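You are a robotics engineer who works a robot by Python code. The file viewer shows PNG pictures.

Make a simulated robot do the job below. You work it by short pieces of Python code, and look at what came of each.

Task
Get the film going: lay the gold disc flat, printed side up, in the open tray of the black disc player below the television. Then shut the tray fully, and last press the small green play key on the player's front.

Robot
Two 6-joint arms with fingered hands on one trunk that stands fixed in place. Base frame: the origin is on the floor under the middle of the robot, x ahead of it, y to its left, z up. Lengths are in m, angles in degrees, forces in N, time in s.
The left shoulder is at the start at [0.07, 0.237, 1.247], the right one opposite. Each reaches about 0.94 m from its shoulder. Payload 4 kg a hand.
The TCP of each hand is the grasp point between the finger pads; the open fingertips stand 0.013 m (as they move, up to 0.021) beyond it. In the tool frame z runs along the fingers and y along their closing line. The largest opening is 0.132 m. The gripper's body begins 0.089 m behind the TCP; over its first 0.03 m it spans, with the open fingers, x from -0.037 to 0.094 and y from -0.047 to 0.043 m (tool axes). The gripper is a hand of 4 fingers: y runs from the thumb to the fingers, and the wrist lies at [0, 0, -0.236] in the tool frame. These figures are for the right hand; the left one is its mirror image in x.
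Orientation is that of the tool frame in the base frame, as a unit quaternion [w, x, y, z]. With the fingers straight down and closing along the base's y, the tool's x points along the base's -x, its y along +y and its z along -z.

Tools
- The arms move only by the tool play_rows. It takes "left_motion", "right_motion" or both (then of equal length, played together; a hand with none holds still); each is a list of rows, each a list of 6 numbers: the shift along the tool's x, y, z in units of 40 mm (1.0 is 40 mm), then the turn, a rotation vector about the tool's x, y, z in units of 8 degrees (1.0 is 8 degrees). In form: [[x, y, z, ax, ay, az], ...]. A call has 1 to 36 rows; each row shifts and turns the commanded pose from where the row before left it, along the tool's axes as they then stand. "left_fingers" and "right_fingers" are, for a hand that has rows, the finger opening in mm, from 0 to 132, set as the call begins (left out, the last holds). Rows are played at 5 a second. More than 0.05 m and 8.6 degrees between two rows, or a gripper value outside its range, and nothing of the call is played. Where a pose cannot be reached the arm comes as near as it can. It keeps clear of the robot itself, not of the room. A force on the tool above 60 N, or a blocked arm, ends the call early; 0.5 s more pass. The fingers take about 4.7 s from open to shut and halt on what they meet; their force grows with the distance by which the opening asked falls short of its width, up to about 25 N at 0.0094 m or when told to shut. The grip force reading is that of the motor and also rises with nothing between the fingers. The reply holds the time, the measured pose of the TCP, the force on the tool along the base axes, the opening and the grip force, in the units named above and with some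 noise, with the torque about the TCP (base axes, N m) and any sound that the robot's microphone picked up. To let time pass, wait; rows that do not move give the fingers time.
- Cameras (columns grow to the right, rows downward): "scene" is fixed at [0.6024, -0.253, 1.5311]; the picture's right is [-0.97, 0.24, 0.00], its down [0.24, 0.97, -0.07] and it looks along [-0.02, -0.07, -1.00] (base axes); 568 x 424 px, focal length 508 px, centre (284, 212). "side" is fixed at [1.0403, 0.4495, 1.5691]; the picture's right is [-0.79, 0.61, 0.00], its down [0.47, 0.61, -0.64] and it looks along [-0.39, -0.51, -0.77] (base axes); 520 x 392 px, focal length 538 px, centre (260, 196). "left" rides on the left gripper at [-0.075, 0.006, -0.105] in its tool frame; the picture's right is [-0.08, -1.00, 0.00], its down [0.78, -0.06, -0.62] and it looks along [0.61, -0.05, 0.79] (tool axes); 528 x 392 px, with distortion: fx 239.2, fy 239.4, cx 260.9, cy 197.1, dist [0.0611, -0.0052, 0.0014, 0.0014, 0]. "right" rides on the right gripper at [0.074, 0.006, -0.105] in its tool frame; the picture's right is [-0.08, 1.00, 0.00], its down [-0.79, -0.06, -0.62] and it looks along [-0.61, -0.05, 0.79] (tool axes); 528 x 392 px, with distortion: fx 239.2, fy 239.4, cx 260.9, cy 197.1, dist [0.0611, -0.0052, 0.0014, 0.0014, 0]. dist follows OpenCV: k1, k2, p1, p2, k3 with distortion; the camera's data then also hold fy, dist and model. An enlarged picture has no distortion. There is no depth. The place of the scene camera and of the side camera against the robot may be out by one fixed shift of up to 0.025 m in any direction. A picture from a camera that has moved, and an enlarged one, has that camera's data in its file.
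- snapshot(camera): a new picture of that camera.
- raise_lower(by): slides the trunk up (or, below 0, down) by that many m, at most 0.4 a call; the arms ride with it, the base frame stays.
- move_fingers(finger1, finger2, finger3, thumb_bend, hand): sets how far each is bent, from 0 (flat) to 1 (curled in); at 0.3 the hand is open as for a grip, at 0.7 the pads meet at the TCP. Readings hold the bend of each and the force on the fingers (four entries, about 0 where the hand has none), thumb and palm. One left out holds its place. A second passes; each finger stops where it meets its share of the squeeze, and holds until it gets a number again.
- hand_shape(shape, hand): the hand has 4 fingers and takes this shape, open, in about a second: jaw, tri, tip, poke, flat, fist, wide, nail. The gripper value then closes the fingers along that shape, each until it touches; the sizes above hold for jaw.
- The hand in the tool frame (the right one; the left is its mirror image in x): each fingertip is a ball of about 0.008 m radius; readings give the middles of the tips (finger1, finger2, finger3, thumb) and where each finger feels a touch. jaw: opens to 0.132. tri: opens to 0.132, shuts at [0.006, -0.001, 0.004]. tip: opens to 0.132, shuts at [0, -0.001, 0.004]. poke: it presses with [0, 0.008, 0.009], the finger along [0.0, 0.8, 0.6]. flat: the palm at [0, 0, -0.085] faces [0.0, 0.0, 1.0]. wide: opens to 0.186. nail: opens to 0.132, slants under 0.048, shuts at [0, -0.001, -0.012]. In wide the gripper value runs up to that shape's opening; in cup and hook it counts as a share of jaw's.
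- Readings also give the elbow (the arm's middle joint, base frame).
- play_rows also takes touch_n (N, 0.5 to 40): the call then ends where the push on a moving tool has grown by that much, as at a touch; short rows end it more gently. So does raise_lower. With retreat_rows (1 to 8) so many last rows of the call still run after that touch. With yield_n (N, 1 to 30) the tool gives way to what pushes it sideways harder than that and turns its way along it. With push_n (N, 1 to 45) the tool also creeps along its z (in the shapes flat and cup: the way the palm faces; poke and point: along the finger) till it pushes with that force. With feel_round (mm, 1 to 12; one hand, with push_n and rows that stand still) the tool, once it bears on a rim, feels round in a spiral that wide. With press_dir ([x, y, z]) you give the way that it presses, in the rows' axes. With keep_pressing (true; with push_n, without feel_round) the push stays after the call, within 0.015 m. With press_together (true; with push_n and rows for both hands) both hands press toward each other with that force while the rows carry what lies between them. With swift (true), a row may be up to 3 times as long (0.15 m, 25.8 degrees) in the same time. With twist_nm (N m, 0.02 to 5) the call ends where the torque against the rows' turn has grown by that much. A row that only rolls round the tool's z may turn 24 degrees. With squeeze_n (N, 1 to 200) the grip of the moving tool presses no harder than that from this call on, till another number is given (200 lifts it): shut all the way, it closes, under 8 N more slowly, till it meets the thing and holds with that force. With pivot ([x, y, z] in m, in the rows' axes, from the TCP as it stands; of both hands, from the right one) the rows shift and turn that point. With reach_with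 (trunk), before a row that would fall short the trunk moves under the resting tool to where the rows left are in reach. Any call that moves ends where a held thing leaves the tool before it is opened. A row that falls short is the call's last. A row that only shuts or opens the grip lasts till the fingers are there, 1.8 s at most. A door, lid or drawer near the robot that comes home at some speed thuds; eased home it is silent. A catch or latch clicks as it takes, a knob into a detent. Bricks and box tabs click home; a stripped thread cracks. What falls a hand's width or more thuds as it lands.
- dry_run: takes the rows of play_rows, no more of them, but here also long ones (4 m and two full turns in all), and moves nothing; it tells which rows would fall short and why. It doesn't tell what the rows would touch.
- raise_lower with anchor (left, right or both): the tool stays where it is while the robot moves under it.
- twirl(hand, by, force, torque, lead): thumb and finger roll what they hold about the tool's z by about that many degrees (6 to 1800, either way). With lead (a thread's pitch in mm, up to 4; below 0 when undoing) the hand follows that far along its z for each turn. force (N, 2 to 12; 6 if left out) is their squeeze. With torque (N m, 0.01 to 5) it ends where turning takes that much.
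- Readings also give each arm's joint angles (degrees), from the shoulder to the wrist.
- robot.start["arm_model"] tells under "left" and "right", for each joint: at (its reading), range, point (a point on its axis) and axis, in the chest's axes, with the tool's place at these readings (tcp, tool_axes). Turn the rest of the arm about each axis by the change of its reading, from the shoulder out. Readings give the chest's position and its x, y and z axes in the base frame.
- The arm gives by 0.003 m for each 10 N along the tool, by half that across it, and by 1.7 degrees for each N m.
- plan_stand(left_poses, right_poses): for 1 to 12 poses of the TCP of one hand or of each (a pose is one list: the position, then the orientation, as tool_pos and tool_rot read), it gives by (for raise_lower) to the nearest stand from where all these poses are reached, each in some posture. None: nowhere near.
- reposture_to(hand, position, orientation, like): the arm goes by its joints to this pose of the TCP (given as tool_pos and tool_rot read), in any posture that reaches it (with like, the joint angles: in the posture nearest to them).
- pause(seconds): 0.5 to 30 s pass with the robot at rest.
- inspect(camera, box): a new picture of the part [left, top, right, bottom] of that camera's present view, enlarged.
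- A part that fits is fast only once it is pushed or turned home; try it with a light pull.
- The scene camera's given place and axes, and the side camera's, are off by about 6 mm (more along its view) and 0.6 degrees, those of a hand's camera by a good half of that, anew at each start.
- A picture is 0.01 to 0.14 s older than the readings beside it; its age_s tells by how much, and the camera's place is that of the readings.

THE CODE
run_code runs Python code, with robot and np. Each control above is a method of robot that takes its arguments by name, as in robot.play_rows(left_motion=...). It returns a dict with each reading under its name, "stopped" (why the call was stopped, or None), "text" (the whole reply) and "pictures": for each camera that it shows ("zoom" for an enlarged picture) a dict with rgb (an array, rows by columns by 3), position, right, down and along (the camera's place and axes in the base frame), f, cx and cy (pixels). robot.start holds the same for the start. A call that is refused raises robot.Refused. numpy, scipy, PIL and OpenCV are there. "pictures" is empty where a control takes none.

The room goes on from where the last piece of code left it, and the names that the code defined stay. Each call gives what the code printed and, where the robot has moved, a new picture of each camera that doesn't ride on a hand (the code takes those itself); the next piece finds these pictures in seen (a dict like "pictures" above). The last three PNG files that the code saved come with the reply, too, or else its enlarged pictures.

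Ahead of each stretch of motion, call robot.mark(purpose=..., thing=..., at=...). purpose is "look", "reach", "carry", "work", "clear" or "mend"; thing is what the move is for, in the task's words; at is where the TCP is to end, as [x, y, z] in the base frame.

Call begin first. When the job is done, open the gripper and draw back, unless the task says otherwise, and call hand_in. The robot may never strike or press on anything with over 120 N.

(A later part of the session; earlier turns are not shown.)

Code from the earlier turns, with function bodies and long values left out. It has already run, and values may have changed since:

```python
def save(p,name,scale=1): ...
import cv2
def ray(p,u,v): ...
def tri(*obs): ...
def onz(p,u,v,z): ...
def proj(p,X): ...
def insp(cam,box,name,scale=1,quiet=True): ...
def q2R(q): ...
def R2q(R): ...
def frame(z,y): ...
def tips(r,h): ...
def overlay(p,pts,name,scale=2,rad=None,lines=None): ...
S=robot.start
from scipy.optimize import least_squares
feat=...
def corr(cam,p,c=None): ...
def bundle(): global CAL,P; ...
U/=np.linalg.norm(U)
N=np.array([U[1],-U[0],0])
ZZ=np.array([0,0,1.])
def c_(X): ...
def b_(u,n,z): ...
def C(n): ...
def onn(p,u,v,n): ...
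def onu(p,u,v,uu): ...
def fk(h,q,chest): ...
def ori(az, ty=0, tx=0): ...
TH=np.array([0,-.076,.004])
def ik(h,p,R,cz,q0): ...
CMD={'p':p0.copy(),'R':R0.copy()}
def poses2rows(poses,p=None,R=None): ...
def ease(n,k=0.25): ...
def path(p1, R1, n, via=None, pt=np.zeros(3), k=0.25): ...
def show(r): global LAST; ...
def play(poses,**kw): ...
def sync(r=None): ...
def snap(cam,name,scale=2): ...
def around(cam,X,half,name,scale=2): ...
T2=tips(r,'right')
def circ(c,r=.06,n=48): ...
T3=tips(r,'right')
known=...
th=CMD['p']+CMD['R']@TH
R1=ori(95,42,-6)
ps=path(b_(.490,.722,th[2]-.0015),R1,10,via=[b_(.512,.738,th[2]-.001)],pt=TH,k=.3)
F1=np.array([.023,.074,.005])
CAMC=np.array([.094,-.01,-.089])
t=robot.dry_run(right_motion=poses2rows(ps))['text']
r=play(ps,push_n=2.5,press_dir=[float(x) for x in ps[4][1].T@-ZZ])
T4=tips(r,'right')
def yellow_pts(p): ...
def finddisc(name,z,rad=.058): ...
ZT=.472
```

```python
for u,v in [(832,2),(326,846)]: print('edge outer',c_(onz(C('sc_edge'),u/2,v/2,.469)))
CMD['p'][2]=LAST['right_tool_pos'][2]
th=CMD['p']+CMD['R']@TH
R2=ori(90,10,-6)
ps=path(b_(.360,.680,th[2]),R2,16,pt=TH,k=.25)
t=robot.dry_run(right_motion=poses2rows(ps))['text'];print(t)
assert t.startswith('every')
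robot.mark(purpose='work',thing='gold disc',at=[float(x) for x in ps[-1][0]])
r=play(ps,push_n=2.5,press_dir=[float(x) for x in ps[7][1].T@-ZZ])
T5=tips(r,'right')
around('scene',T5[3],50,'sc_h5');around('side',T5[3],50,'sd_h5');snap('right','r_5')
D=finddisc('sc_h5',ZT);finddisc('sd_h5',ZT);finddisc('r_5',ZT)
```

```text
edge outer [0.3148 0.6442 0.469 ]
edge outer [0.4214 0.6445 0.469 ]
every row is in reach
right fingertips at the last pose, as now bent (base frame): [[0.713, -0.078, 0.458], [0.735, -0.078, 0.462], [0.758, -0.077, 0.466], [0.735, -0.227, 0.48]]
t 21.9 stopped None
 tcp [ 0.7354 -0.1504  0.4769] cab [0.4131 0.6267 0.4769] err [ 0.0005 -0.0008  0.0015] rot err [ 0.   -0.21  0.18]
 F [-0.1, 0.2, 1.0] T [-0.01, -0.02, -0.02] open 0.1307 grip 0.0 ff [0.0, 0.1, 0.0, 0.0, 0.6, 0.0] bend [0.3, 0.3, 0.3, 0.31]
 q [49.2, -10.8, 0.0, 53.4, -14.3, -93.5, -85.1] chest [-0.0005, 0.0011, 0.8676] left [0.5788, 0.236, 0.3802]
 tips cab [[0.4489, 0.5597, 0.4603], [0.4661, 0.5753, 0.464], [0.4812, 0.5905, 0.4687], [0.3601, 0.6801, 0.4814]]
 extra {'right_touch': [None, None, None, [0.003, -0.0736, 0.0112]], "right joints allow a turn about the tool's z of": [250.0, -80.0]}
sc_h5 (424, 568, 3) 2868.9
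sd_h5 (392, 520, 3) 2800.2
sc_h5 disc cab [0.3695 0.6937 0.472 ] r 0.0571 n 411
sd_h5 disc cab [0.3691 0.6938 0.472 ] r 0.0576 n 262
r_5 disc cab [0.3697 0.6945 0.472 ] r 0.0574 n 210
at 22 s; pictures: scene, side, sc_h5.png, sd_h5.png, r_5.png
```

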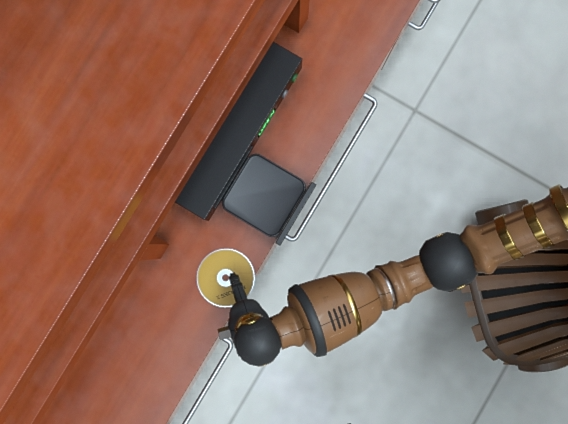

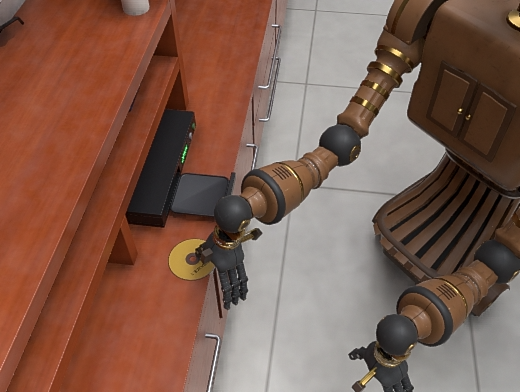

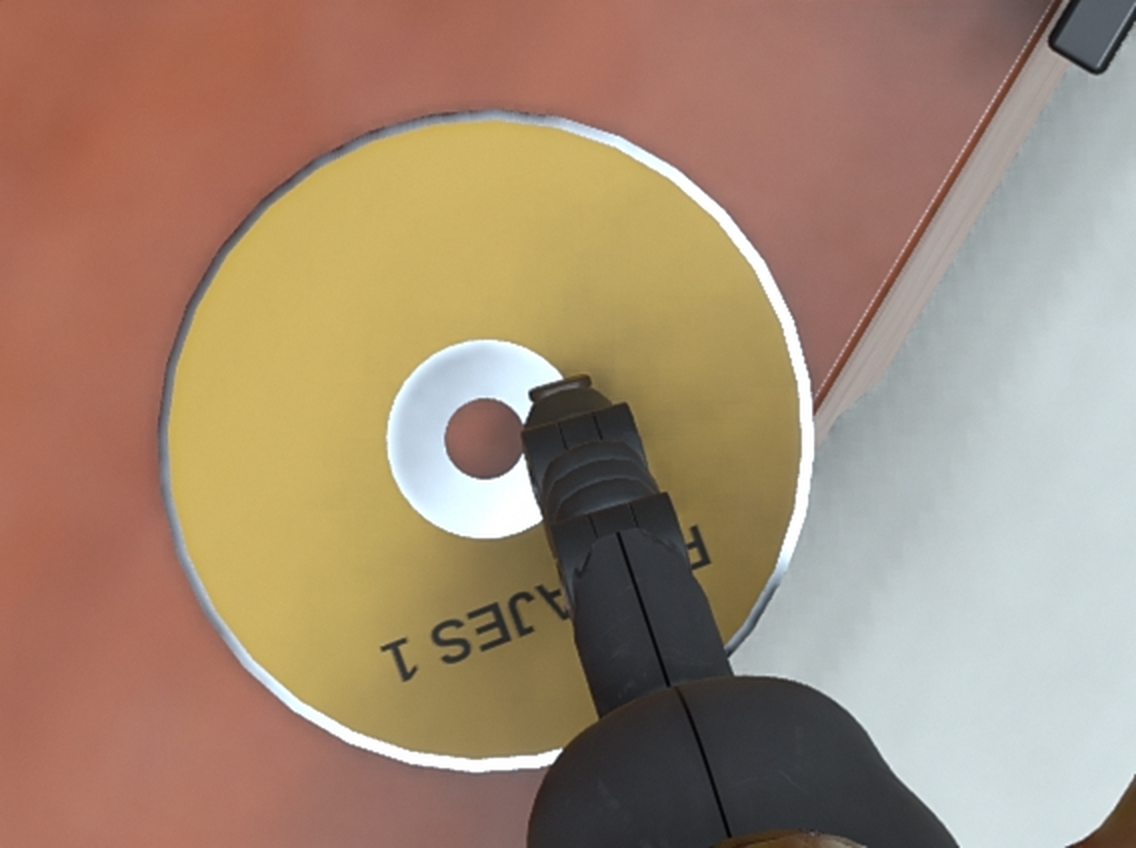

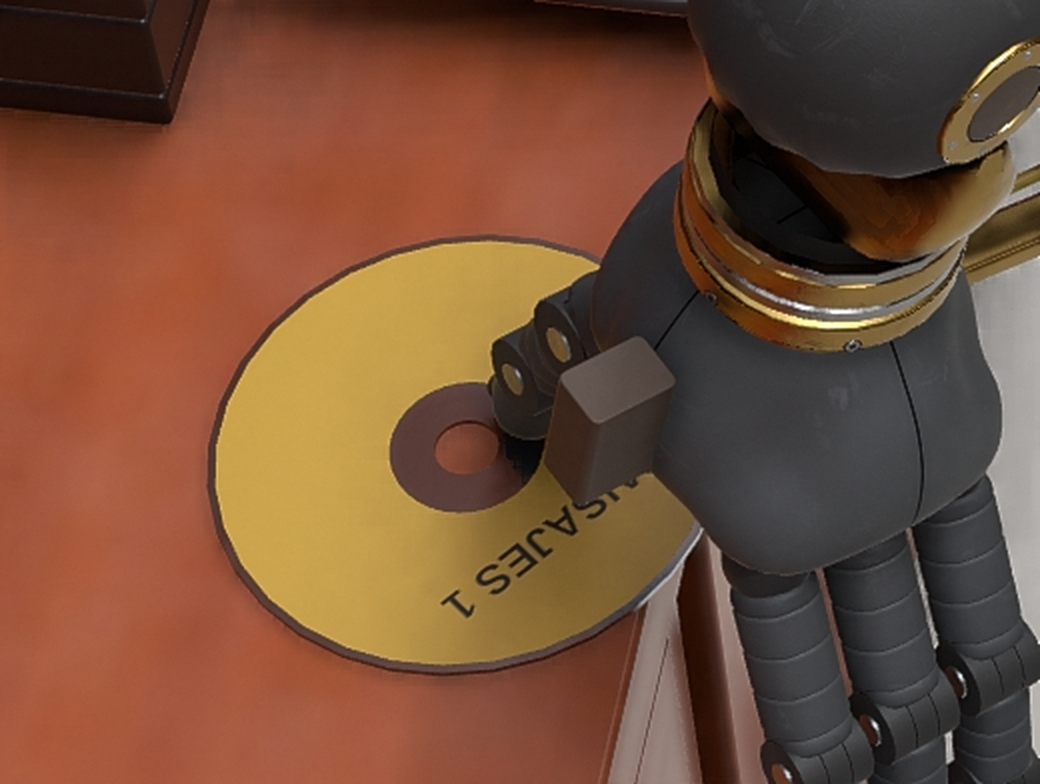

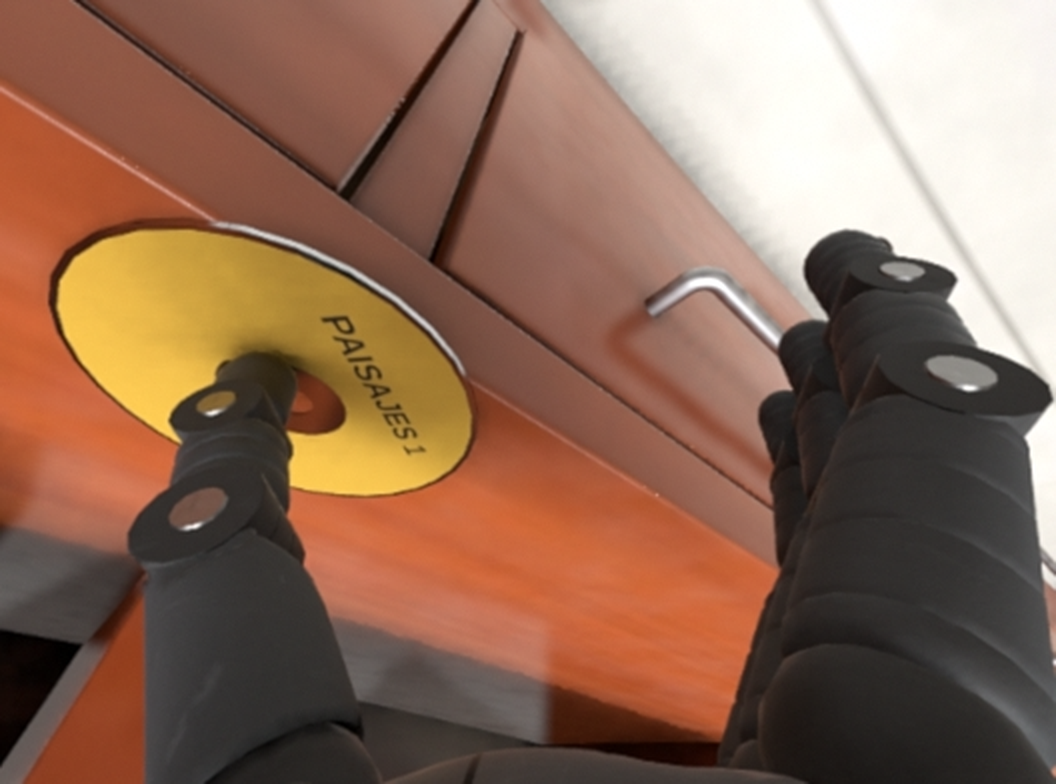

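```python
CMD['p'][2]=LAST['right_tool_pos'][2]
th=CMD['p']+CMD['R']@TH;zt=th[2]
tg=b_(.355,.703,zt)
ps=path(tg,R2,6,via=[th+[0,0,.012],tg+[0,0,.012]],pt=TH,k=.2)
robot.mark(purpose='work',thing='gold disc',at=[float(x) for x in ps[-1][0]-.040*N])
r=play(ps)
around('scene',D,50,'sc_h6');D=finddisc('sc_h6',ZT)
dn=c_(D)[1]-.6540
ps=path(tg-dn*N+[0,0,-.001],R2,10,pt=TH,k=.45)
r=play(ps,push_n=2.0,press_dir=[float(x) for x in R2.T@-ZZ])
T6=tips(r,'right')
around('scene',T6[3],50,'sc_h6');around('side',T6[3],50,'sd_h6');snap('right','r_6')
D=finddisc('sc_h6',ZT);finddisc('sd_h6',ZT);finddisc('r_6',ZT)
```

```text
t 23.4 stopped None
 tcp [ 0.7485 -0.1697  0.476 ] cab [0.4087 0.6496 0.476 ] err [ 0.0009 -0.0003 -0.0009] rot err [ 0.12 -0.21  0.19]
 F [-1.2, -0.5, 0.7] T [-0.03, 0.02, 0.01] open 0.1319 grip 0.1 ff [0.0, 0.0, 0.0, 0.0, 0.7, 0.1] bend [0.3, 0.3, 0.3, 0.29]
 q [51.7, -8.5, 0.0, 49.2, -12.2, -91.5, -85.7] chest [-0.0005, 0.0011, 0.8676] left [0.5788, 0.236, 0.3801]
 tips cab [[0.4445, 0.5825, 0.4595], [0.4617, 0.5981, 0.4633], [0.4768, 0.6133, 0.4679], [0.3557, 0.7041, 0.4793]]
 extra {'right_touch': [None, None, None, [0.0019, -0.0748, 0.0124]], "right joints allow a turn about the tool's z of": [250.0, -80.0]}
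sc_h6 (424, 568, 3) 2868.9
sc_h6 disc cab [0.3691 0.6946 0.472 ] r 0.0571 n 366
t 25.9 stopped None
 tcp [ 0.7192 -0.1411  0.4754] cab [0.4082 0.6087 0.4754] err [ 0.0003 -0.0004 -0.0005] rot err [-0.12 -0.32  0.29]
 F [0.1, -0.3, 2.8] T [-0.22, -0.03, 0.01] open 0.1319 grip 0.1 ff [0.0, 0.0, 0.1, 0.0, 2.7, 0.1] bend [0.3, 0.3, 0.3, 0.3]
 q [45.9, -12.3, 0.0, 59.0, -16.1, -95.7, -85.5] chest [-0.0007, 0.0012, 0.8676] left [0.5787, 0.236, 0.3802]
 tips cab [[0.4439, 0.5416, 0.4586], [0.4611, 0.5572, 0.4624], [0.4763, 0.5723, 0.467], [0.3554, 0.6632, 0.479]]
 extra {'right_touch': [None, None, None, [0.0015, -0.0746, 0.011]], "right joints allow a turn about the tool's z of": [250.0, -80.0]}
sc_h6 (424, 568, 3) 2868.9
sd_h6 (392, 520, 3) 2800.2
sc_h6 disc cab [0.3697 0.6562 0.472 ] r 0.057 n 374
sd_h6 disc cab [0.3692 0.6565 0.472 ] r 0.0575 n 229
r_6 disc cab [0.3702 0.6585 0.472 ] r 0.0583 n 233
at 26 s; pictures: scene, side, sc_h6.png, sd_h6.png, r_6.png
```

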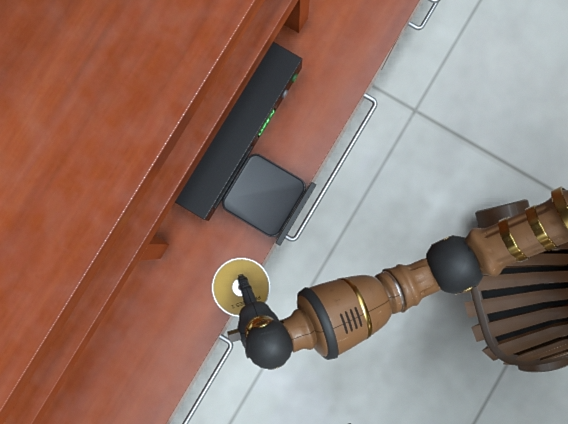

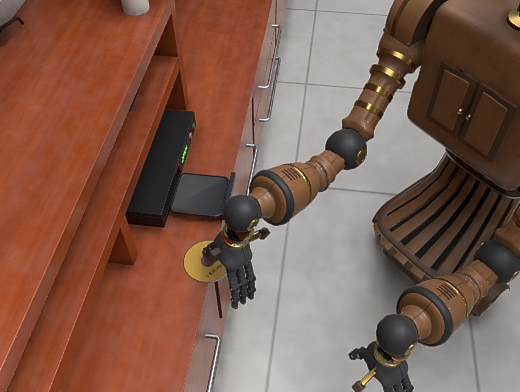

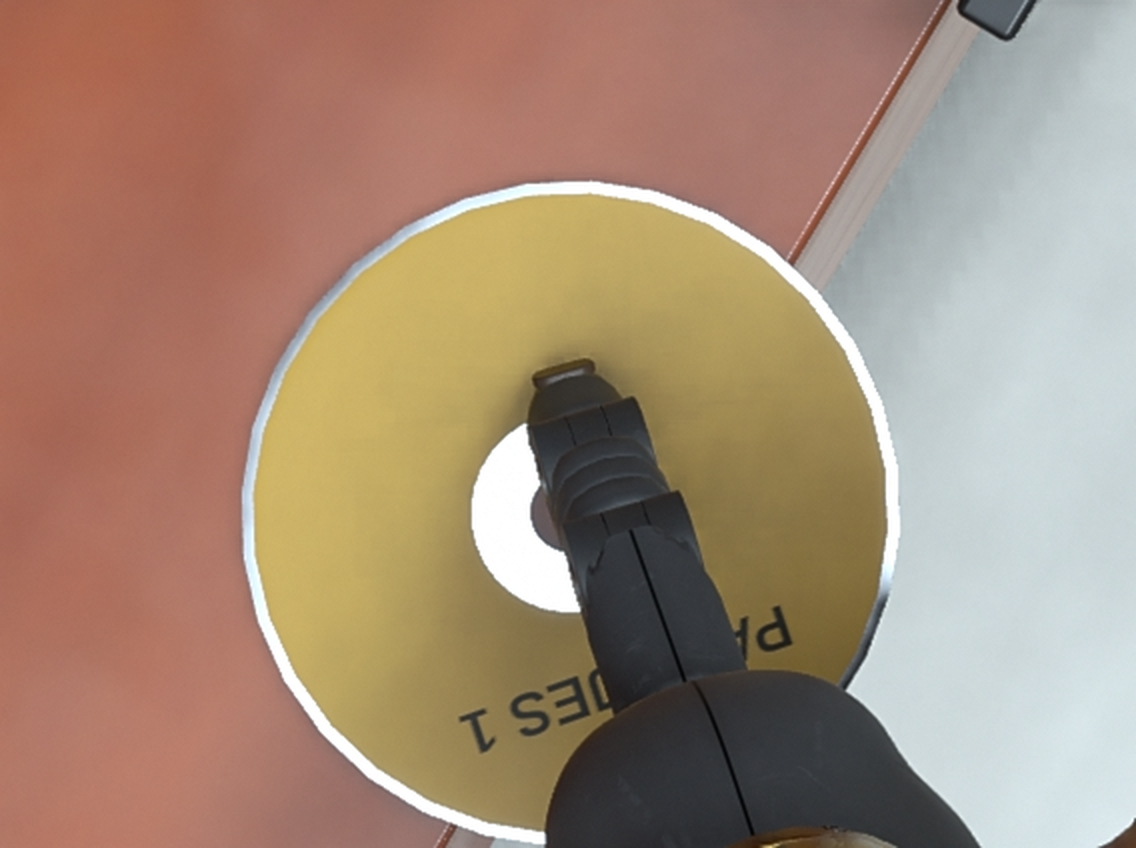

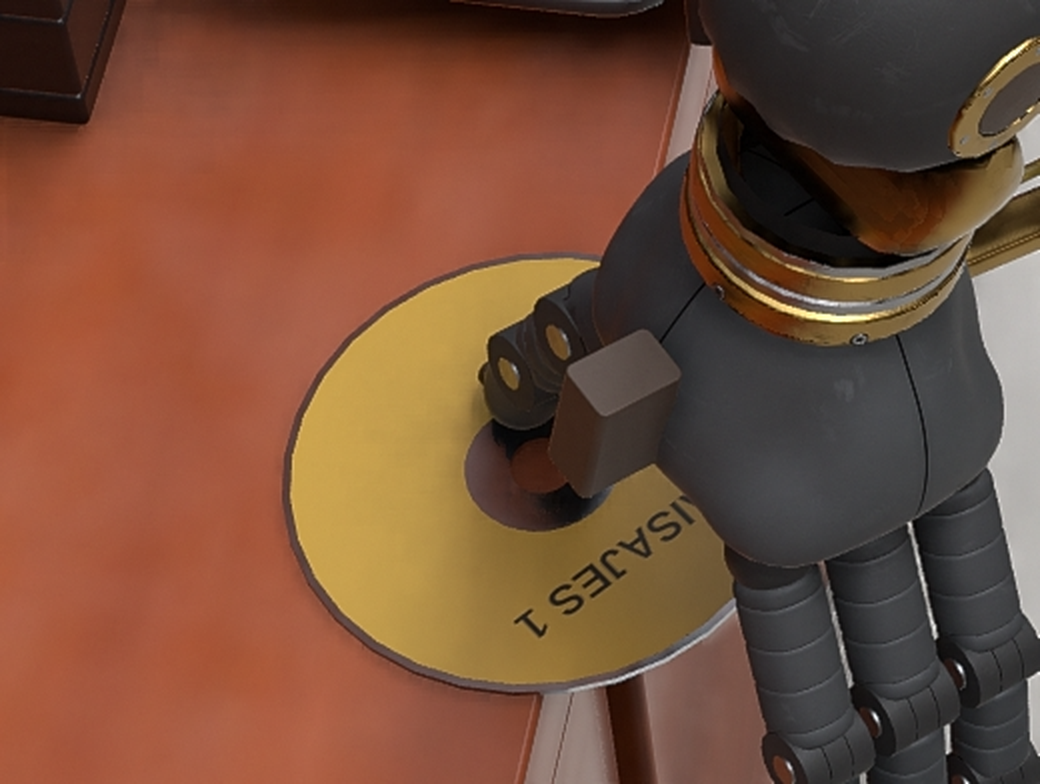

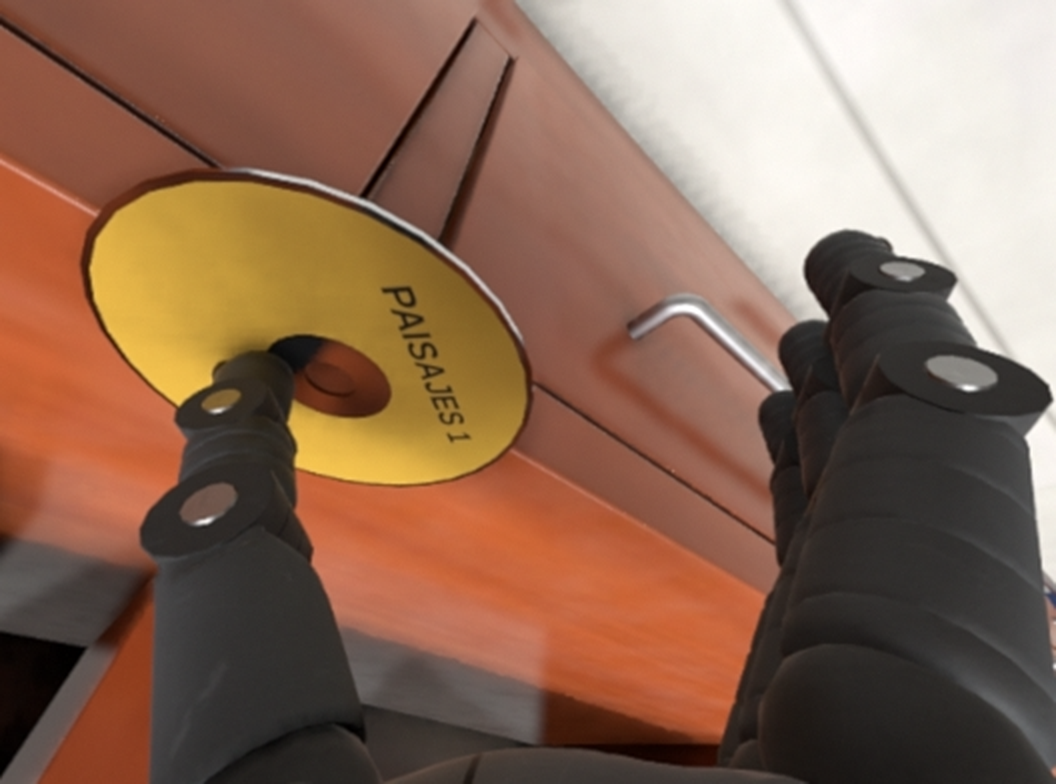

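```python
CMD['p'][2]=LAST['right_tool_pos'][2]
p_s,R_s=CMD['p'].copy(),CMD['R'].copy()
pre=[(p_s-N*.0016,R_s),(p_s-N*.0032,R_s),(p_s-N*.0032+[0,0,.004],R_s)]
Dx=D-N*.0032
Rg=ori(54)
def grasp_tcp(Dc,n0,yc=-.0037,z=.4775):
    # TCP with the disc centre at tool y = yc and the TCP at depth n0
    x,y=Rg[:,0],Rg[:,1]
    b=Dc-yc*y;s=(n0-b@N)/(x@N);p=b+s*x;p[2]=z;return p
pg=grasp_tcp(Dx,.619,z=.479)
CMD['p'],CMD['R']=pre[-1]
th=CMD['p']+R_s@TH;te=pg+Rg@TH
ps=pre+path(te,Rg,13,via=[th+[0,0,.016],te+[0,0,.036]-U*.006],pt=TH,k=.3)
CMD['p'],CMD['R']=p_s,R_s
TT=np.array(S['right_fingertips'])
for p,R in ps:
    W=TT@R.T+p
    print([ (round(float(np.linalg.norm((w-Dx)[:2])),3),round(float(w@N),3),round(float(w[2]),3)) for w in W])
print(robot.dry_run(right_motion=poses2rows(ps))['text'],np.abs(poses2rows(ps)).max(0))
```

```text
[(0.136, 0.54, 0.459), (0.134, 0.555, 0.463), (0.135, 0.571, 0.467), (0.016, 0.66, 0.48)]
[(0.137, 0.538, 0.459), (0.135, 0.554, 0.463), (0.136, 0.569, 0.467), (0.016, 0.659, 0.48)]
[(0.137, 0.538, 0.463), (0.135, 0.554, 0.467), (0.136, 0.569, 0.471), (0.016, 0.659, 0.484)]
[(0.137, 0.539, 0.465), (0.135, 0.555, 0.468), (0.136, 0.571, 0.473), (0.016, 0.659, 0.485)]
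[(0.137, 0.542, 0.469), (0.135, 0.558, 0.472), (0.135, 0.574, 0.476), (0.017, 0.658, 0.487)]
[(0.135, 0.545, 0.474), (0.133, 0.562, 0.477), (0.133, 0.579, 0.481), (0.02, 0.657, 0.491)]
[(0.133, 0.549, 0.48), (0.129, 0.567, 0.483), (0.129, 0.585, 0.486), (0.026, 0.654, 0.494)]
[(0.129, 0.552, 0.485), (0.124, 0.571, 0.487), (0.123, 0.589, 0.491), (0.034, 0.651, 0.497)]
[(0.125, 0.555, 0.489), (0.118, 0.575, 0.491), (0.115, 0.594, 0.494), (0.044, 0.647, 0.499)]
[(0.12, 0.558, 0.491), (0.112, 0.579, 0.492), (0.107, 0.599, 0.495), (0.054, 0.643, 0.499)]
[(0.114, 0.562, 0.491), (0.105, 0.583, 0.492), (0.099, 0.604, 0.495), (0.063, 0.639, 0.497)]
[(0.109, 0.567, 0.49), (0.098, 0.589, 0.49), (0.091, 0.61, 0.492), (0.071, 0.635, 0.494)]
[(0.103, 0.572, 0.486), (0.092, 0.595, 0.486), (0.085, 0.616, 0.487), (0.077, 0.632, 0.489)]
[(0.1, 0.578, 0.481), (0.088, 0.601, 0.481), (0.081, 0.622, 0.482), (0.08, 0.631, 0.483)]
[(0.097, 0.582, 0.477), (0.086, 0.605, 0.476), (0.079, 0.627, 0.477), (0.08, 0.631, 0.478)]
[(0.096, 0.585, 0.474), (0.085, 0.608, 0.474), (0.079, 0.629, 0.474), (0.08, 0.63, 0.475)]
every row is in reach
right fingertips at the last pose, as now bent (base frame): [[0.724, -0.105, 0.473], [0.742, -0.118, 0.473], [0.761, -0.132, 0.473], [0.654, -0.24, 0.474]] [0.0845 0.1627 0.1402 0.0324 0.1414 0.4457]
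at 26 s; pictures: scene, side
```

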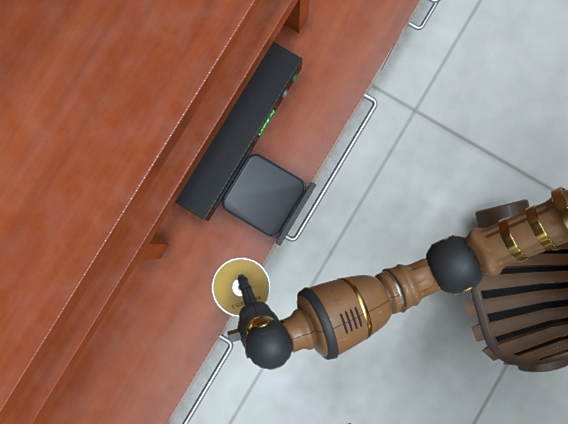

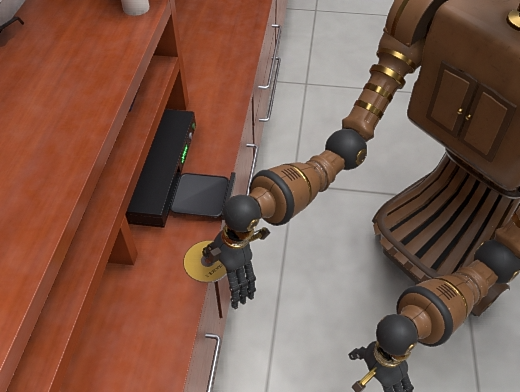

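```python
robot.mark(purpose='reach',thing='gold disc',at=[float(x) for x in pg])
r=play(ps)
T7=tips(r,'right')
around('scene',Dx,60,'sc_h7');around('side',Dx,55,'sd_h7');snap('right','r_7')
D=finddisc('sc_h7',ZT);finddisc('sd_h7',ZT);Dr=finddisc('r_7',ZT)
edge=[b_(u,.6443,.4705) for u in np.linspace(.27,.47,15)]
overlay(C('r_7'),T7,'r_7.png',2,.0085,lines=[edge,circ(D)])
```

```text
t 29.6 stopped None
 tcp [ 0.6993 -0.1786  0.4775] cab [0.3676 0.6211 0.4775] err [ 0.0012 -0.0018 -0.0015] rot err [ 0.04  0.11 -0.11]
 F [-0.5, -0.8, -0.4] T [0.01, 0.01, -0.03] open 0.1319 grip 0.0 ff [0.0, 0.1, 0.0, 0.1, 0.0, 0.0] bend [0.3, 0.3, 0.3, 0.29]
 q [49.4, -5.7, 0.0, 54.9, -3.8, -104.6, -50.5] chest [-0.0005, 0.0011, 0.8676] left [0.5788, 0.236, 0.3801]
 tips cab [[0.4373, 0.5868, 0.4726], [0.4416, 0.6099, 0.4723], [0.4444, 0.6316, 0.4729], [0.2927, 0.6328, 0.4729]]
 extra {"right joints allow a turn about the tool's z of": [220.0, -120.0]}
sc_h7 (424, 568, 3) 2390.7
sd_h7 (392, 520, 3) 2543.3
sc_h7 disc cab [0.3697 0.6531 0.472 ] r 0.0566 n 183
sd_h7 disc cab [0.3693 0.6531 0.472 ] r 0.0574 n 138
r_7 disc cab [0.3699 0.6547 0.472 ] r 0.0581 n 232
at 30 s; pictures: scene, side, sc_h7.png, sd_h7.png, r_7.png
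```

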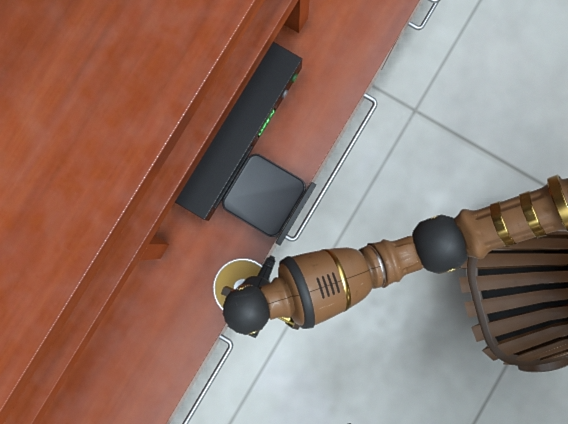

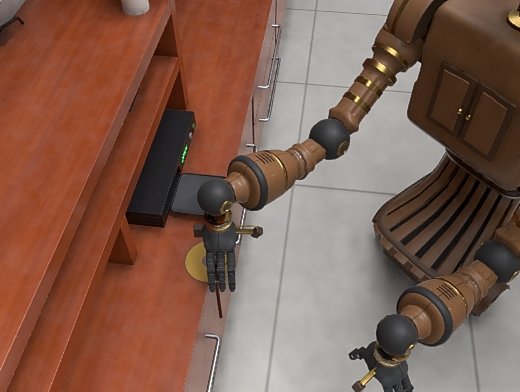

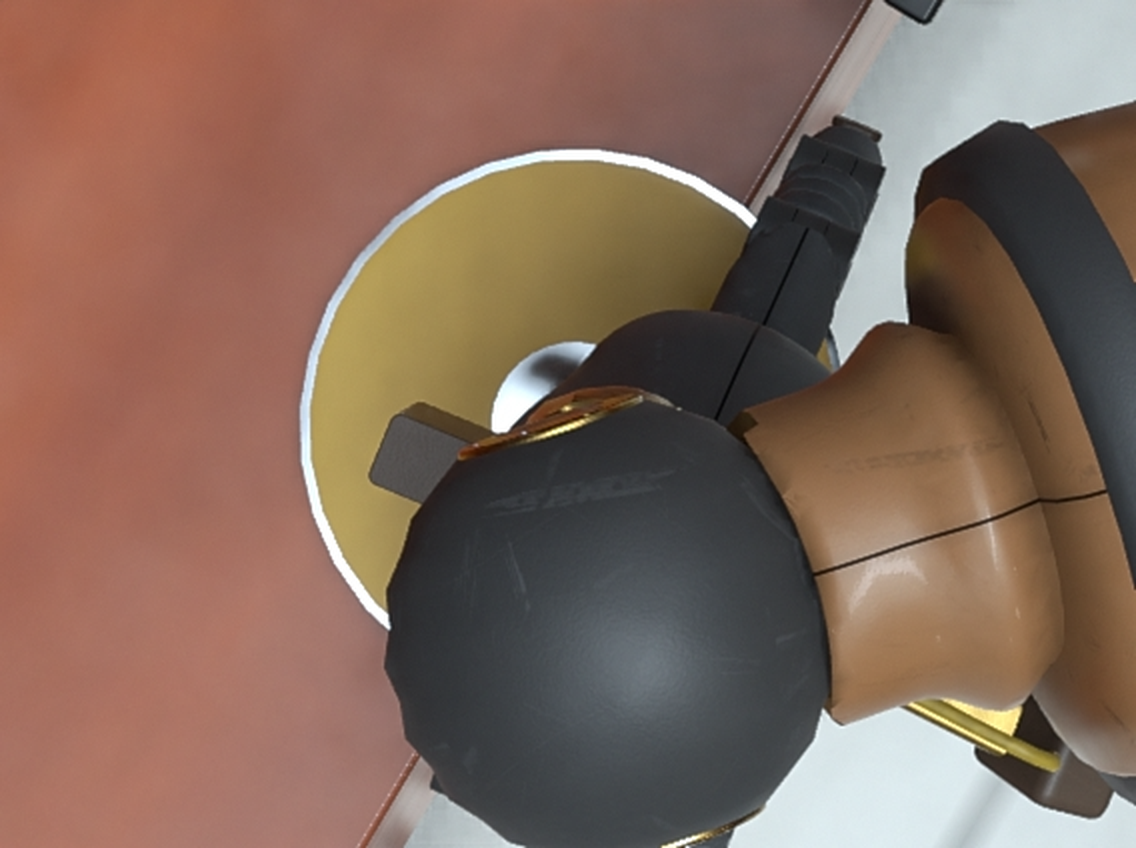

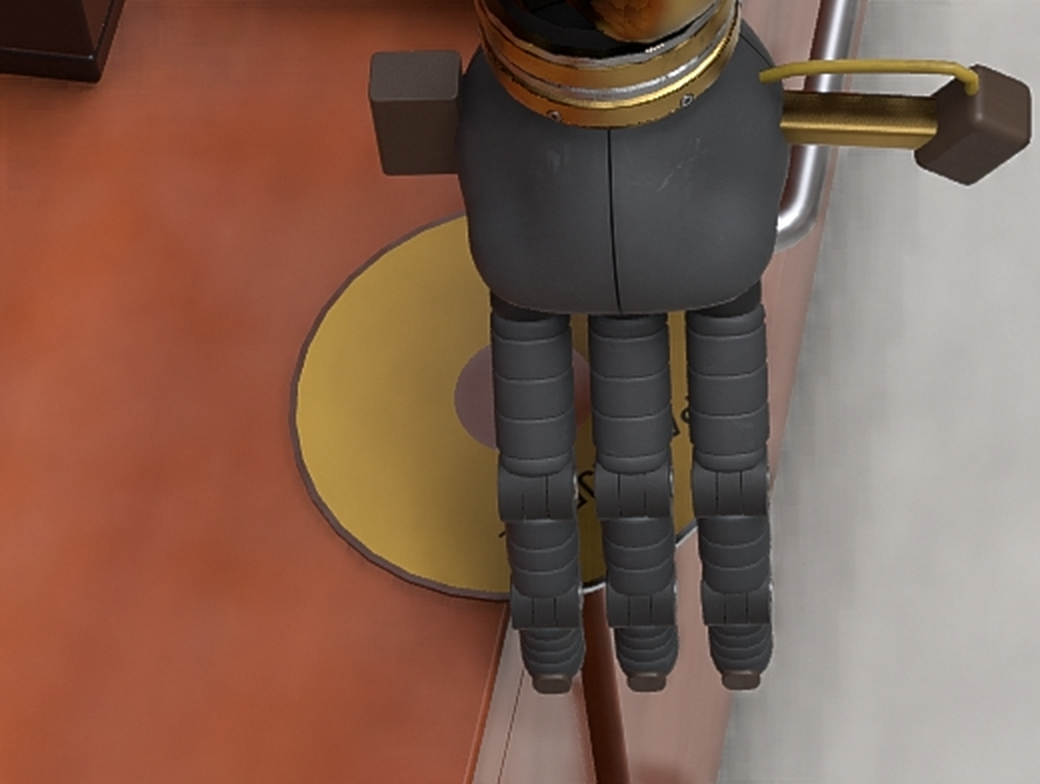

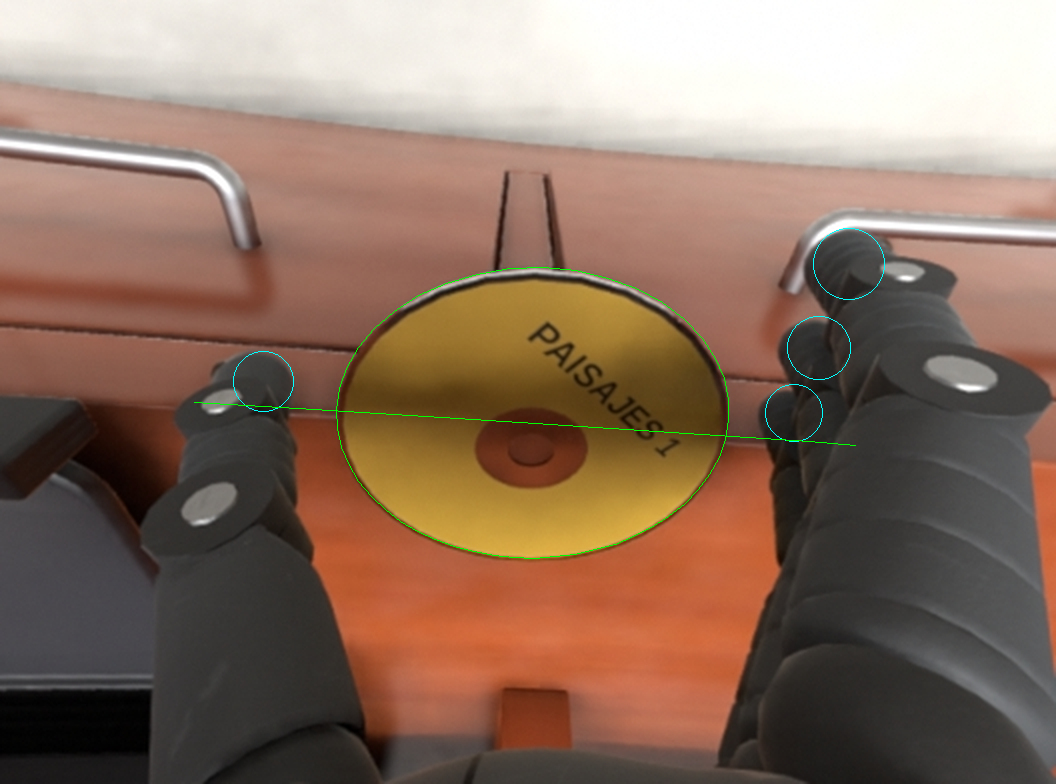

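```python
CMD['p']=np.array(LAST['right_tool_pos'])
print('disc in tool',Rg.T@(D-CMD['p']))
pg=grasp_tcp(D,.6222,z=.4773);print(pg-CMD['p'])
ps=path(pg,Rg,2,k=0)+[(pg,Rg)]*10
r=play(ps,right_fingers=88,squeeze_n=5)
print(r['right_fingertips'])
T8=tips(r,'right')
around('scene',Dx,60,'sc_h8');around('side',Dx,55,'sd_h8');snap('right','r_8')
finddisc('sc_h8',ZT);finddisc('sd_h8',ZT);Dr=finddisc('r_8',ZT)
```

```text
disc in tool [-0.032  -0.0029  0.0055]
[ 0.0015 -0.0001 -0.0002]
t 32.7 stopped None
 tcp [ 0.7    -0.1784  0.4772] cab [0.3683 0.6214 0.4772] err [-0.0008  0.0003 -0.0001] rot err [ 0.04  0.11 -0.  ]
 F [0.4, 0.2, 0.4] T [0.02, -0.01, 0.01] open 0.0791 grip 0.5 ff [0.0, 0.0, 0.9, 0.0, 0.4, 0.0] bend [0.47, 0.47, 0.46, 0.45]
 q [49.7, -5.7, 0.0, 54.4, -3.7, -104.2, -50.6] chest [-0.0005, 0.0011, 0.8676] left [0.5788, 0.236, 0.3801]
 tips cab [[0.4099, 0.5916, 0.4723], [0.4135, 0.6137, 0.4724], [0.4191, 0.6364, 0.4716], [0.3157, 0.6294, 0.4731]]
 extra {'left_mean force': [-0.09, 0.06, -0.04], 'right_mean force': [-0.3, 0.26, 0.44], 'right_touch': [None, None, [-0.0262, 0.0417, 0.0075], [-0.0059, -0.0587, 0.0111]], "right joints allow a turn about the tool's z of": [220.0, -120.0]}
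[[0.023, 0.0458, 0.0049], [0.0006, 0.0459, 0.0048], [-0.0227, 0.0479, 0.0055], [0.0003, -0.0532, 0.0041]]
sc_h8 (424, 568, 3) 2390.7
sd_h8 (392, 520, 3) 2543.3
sc_h8 disc cab [0.3609 0.6572 0.472 ] r 0.0584 n 115
sd_h8 disc cab [0.3338 0.6655 0.472 ] r 0.058 n 78
r_8 disc cab [0.3587 0.6635 0.472 ] r 0.0578 n 60
at 33 s; pictures: scene, side, sc_h8.png, sd_h8.png, r_8.png
```

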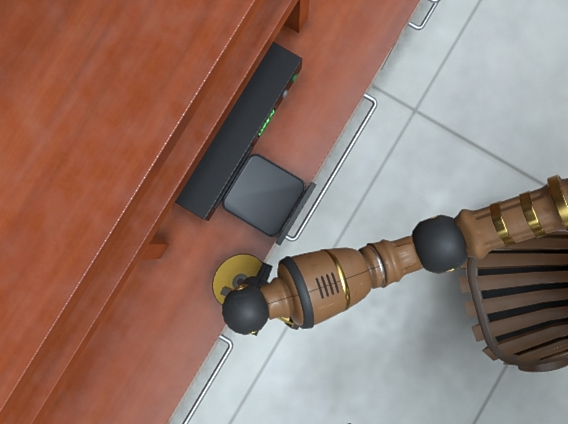

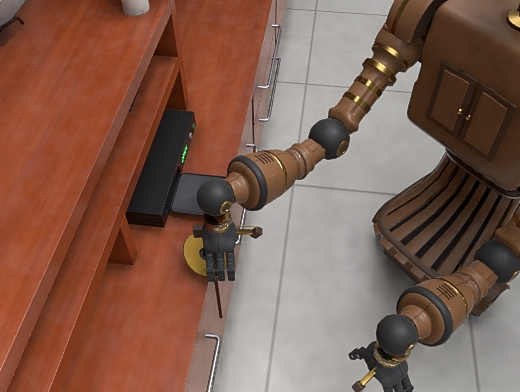

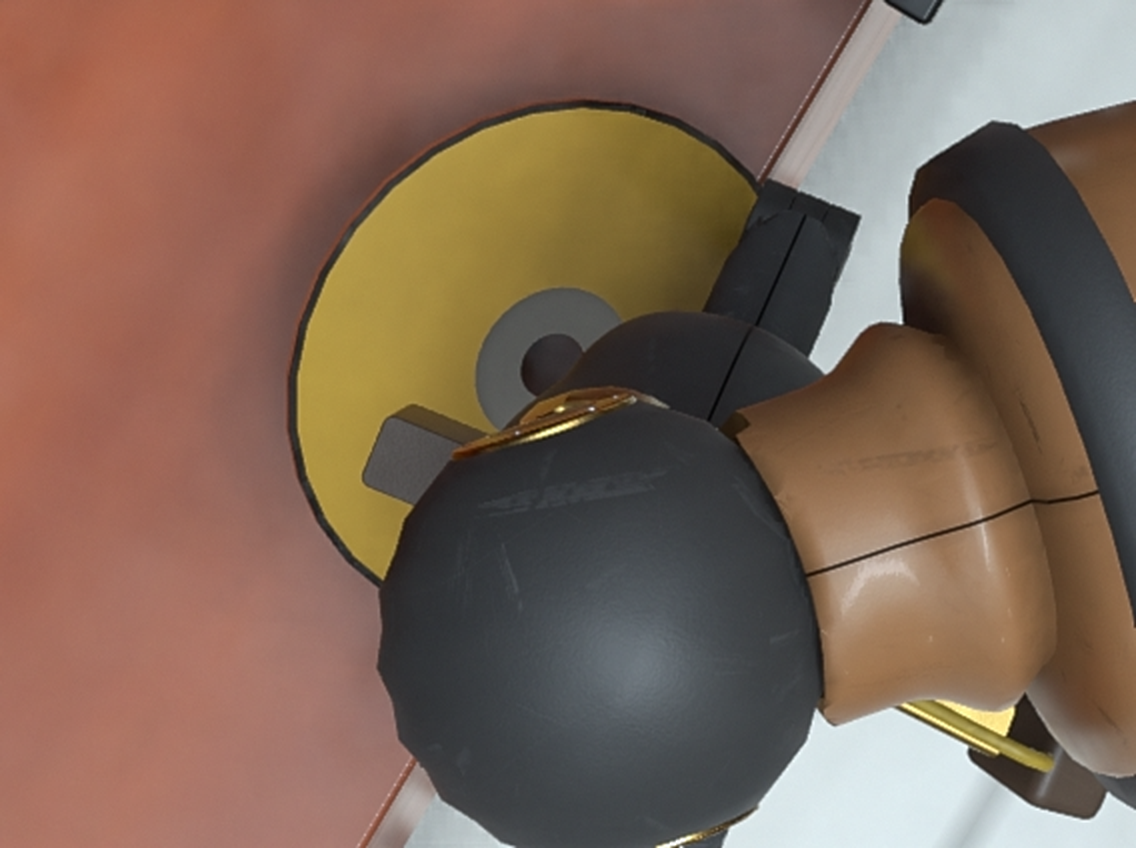

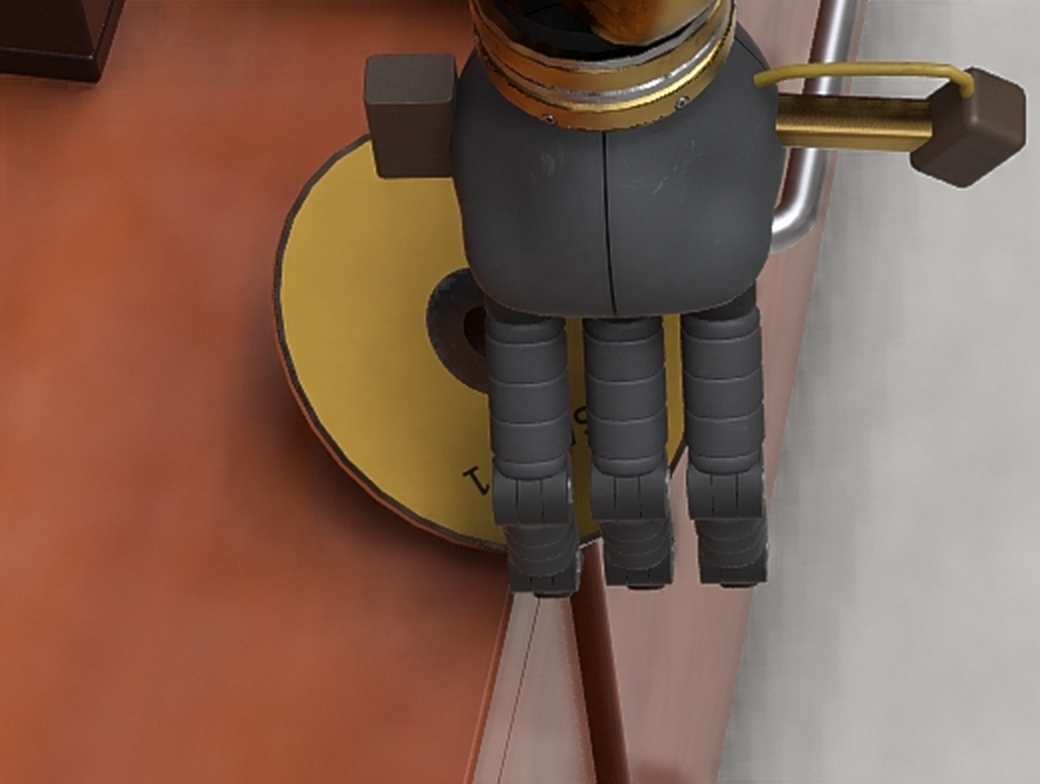

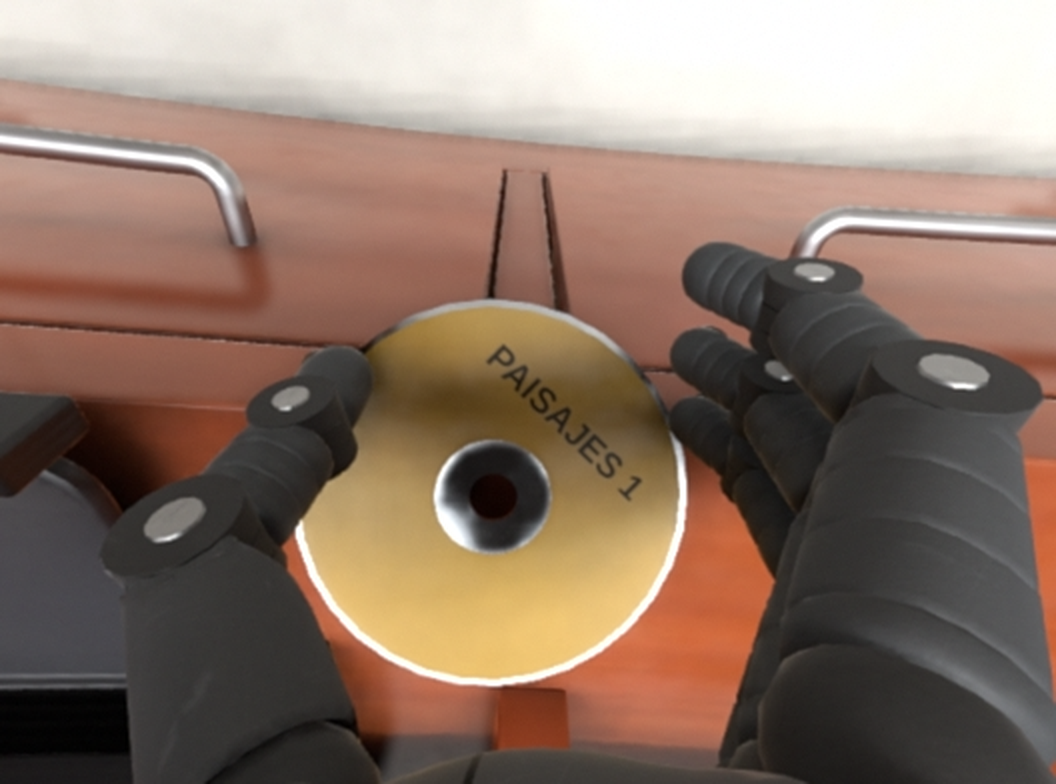

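```python
def fitdisc3d(names,c0,nrm0,rad=.0577,verbose=True):
    data=[]
    for nme in names:
        p=C(nme);pts=yellow_pts(p)[::2]
        data.append((np.array(p['position']),np.array([ray(p,u,v)[1] for u,v in pts])))
    def nv(x): v=np.array([x[3],x[4],1.]);return v/np.linalg.norm(v)
    def res(x):
        n=nv(x);out=[]
        for o,d in data:
            t=((x[:3]-o)@n)/(d@n);out.append(np.linalg.norm(o+d*t[:,None]-x[:3],axis=1)-rad)
        return np.concatenate(out)
    x=np.r_[c0,nrm0[0]/nrm0[2],nrm0[1]/nrm0[2]]
    for fs in(.004,.002,.001,.0005):
        x=least_squares(res,x,loss='arctan',f_scale=fs,x_scale=[.01,.01,.01,.2,.2]).x
    rr=res(x);n=nv(x)
    if verbose: print('centre cab',c_(x[:3]),'normal cab',c_(n),'tilt',round(np.degrees(np.arccos(n[2])),1),'inl',(np.abs(rr)<.001).sum(),'/',len(rr),'rms',rr[np.abs(rr)<.001].std().round(5))
    return x[:3],n
c0=tri((C('sc_h8'),555/2,369/2),(C('r_8'),494/2,496/2))[0];print(c_(c0))
dc,dn_=fitdisc3d(['sc_h8','sd_h8','r_8'],c0,ZZ*.9-N*.4)
for t in T8:
    v=t-dc;h=v@dn_;print('tip above plane',round(h,4),'radial',round(np.linalg.norm(v-h*dn_),4))
for u in np.arange(.30,.43,.01):
    v=b_(u,.6443,.4703)-dc;h=v@dn_;print(round(u,2),'edge above plane',round(h,4),'radial',round(np.linalg.norm(v-h*dn_),4))
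insp('right',[125,150,225,225],'r_8t',2);insp('right',[300,150,400,240],'r_8f',2)
print(LAST['text'])
```

```text
[0.3609 0.662  0.4847]
centre cab [0.3604 0.6635 0.4829] normal cab [-0.0309 -0.5503  0.8344] tilt 33.4 inl 507 / 1733 rms 0.00038
tip above plane 0.0292 radial 0.083
tip above plane 0.017 radial 0.0716
tip above plane 0.0037 radial 0.0655
tip above plane 0.012 radial 0.0558
0.3 edge above plane 0.0019 radial 0.0646
0.31 edge above plane 0.0016 radial 0.0553
0.32 edge above plane 0.0013 radial 0.0464
0.33 edge above plane 0.001 radial 0.0381
0.34 edge above plane 0.0007 radial 0.0307
0.35 edge above plane 0.0004 radial 0.0252
0.36 edge above plane 0.0001 radial 0.0229
0.37 edge above plane -0.0003 radial 0.0249
0.38 edge above plane -0.0006 radial 0.0302
0.39 edge above plane -0.0009 radial 0.0375
0.4 edge above plane -0.0012 radial 0.0458
0.41 edge above plane -0.0015 radial 0.0546
0.42 edge above plane -0.0018 radial 0.0639
r_8t (393, 528, 3) 1257.5
r_8f (393, 528, 3) 1049.7
time: 32.7
left_tool_pos: [0.5788, 0.236, 0.3801]
left_tool_rot: [0.0, 0.0, 1.0, 0.0]
left_wrist_force: [-0.2, -0.4, 0.0]
left_mean force: [-0.09, 0.06, -0.04]
left_wrist_torque: [0.01, 0.0, 0.01]
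left_opening: 0.1318
left_grip_force: 0.0
left_shape: jaw
left_bend: [0.3, 0.3, 0.3, 0.3]
left_finger forces: [0.0, 0.1, 0.1, 0.0, 0.0, 0.1]
left_fingertips: [[-0.023, 0.074, 0.0045], [0.0, 0.0747, 0.005], [0.024, 0.0736, 0.0046], [-0.0004, -0.0762, 0.0042]]
left_joint angles: [23.6, 0.0, 0.0, 82.7, 0.0, -106.4, 90.0]
left_elbow: [0.2424, 0.2371, 0.5534]
right_tool_pos: [0.7, -0.1784, 0.4772]
right_tool_rot: [-0.001, 0.309, 0.951, 0.0]
right_wrist_force: [0.4, 0.2, 0.4]
right_mean force: [-0.3, 0.26, 0.44]
right_wrist_torque: [0.02, -0.01, 0.01]
right_opening: 0.0791
right_grip_force: 0.5
right_shape: jaw
right_bend: [0.47, 0.47, 0.46, 0.45]
right_finger forces: [0.0, 0.0, 0.9, 0.0, 0.4, 0.0]
right_fingertips: [[0.023, 0.0458, 0.0049], [0.0006, 0.0459, 0.0048], [-0.0227, 0.0479, 0.0055], [0.0003, -0.0532, 0.0041]]
right_touch: [-, -, [-0.0262, 0.0417, 0.0075], [-0.0059, -0.0587, 0.0111]]
right_joint angles: [49.7, -5.7, 0.0, 54.4, -3.7, -104.2, -50.6]
right_elbow: [0.3607, -0.2019, 0.6621]
right joints allow a turn about the tool's z of: [220.0, -120.0]
trunk travel left (down, up): [-0.35, 0.59]
chest position: [-0.0005, 0.0011, 0.8676]
chest axes: [[1.0, 0.0001, -0.0003], [-0.0001, 1.0, -0.0001], [0.0003, 0.0001, 1.0]]
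at 33 s; pictures: r_8t.png, r_8f.png
```

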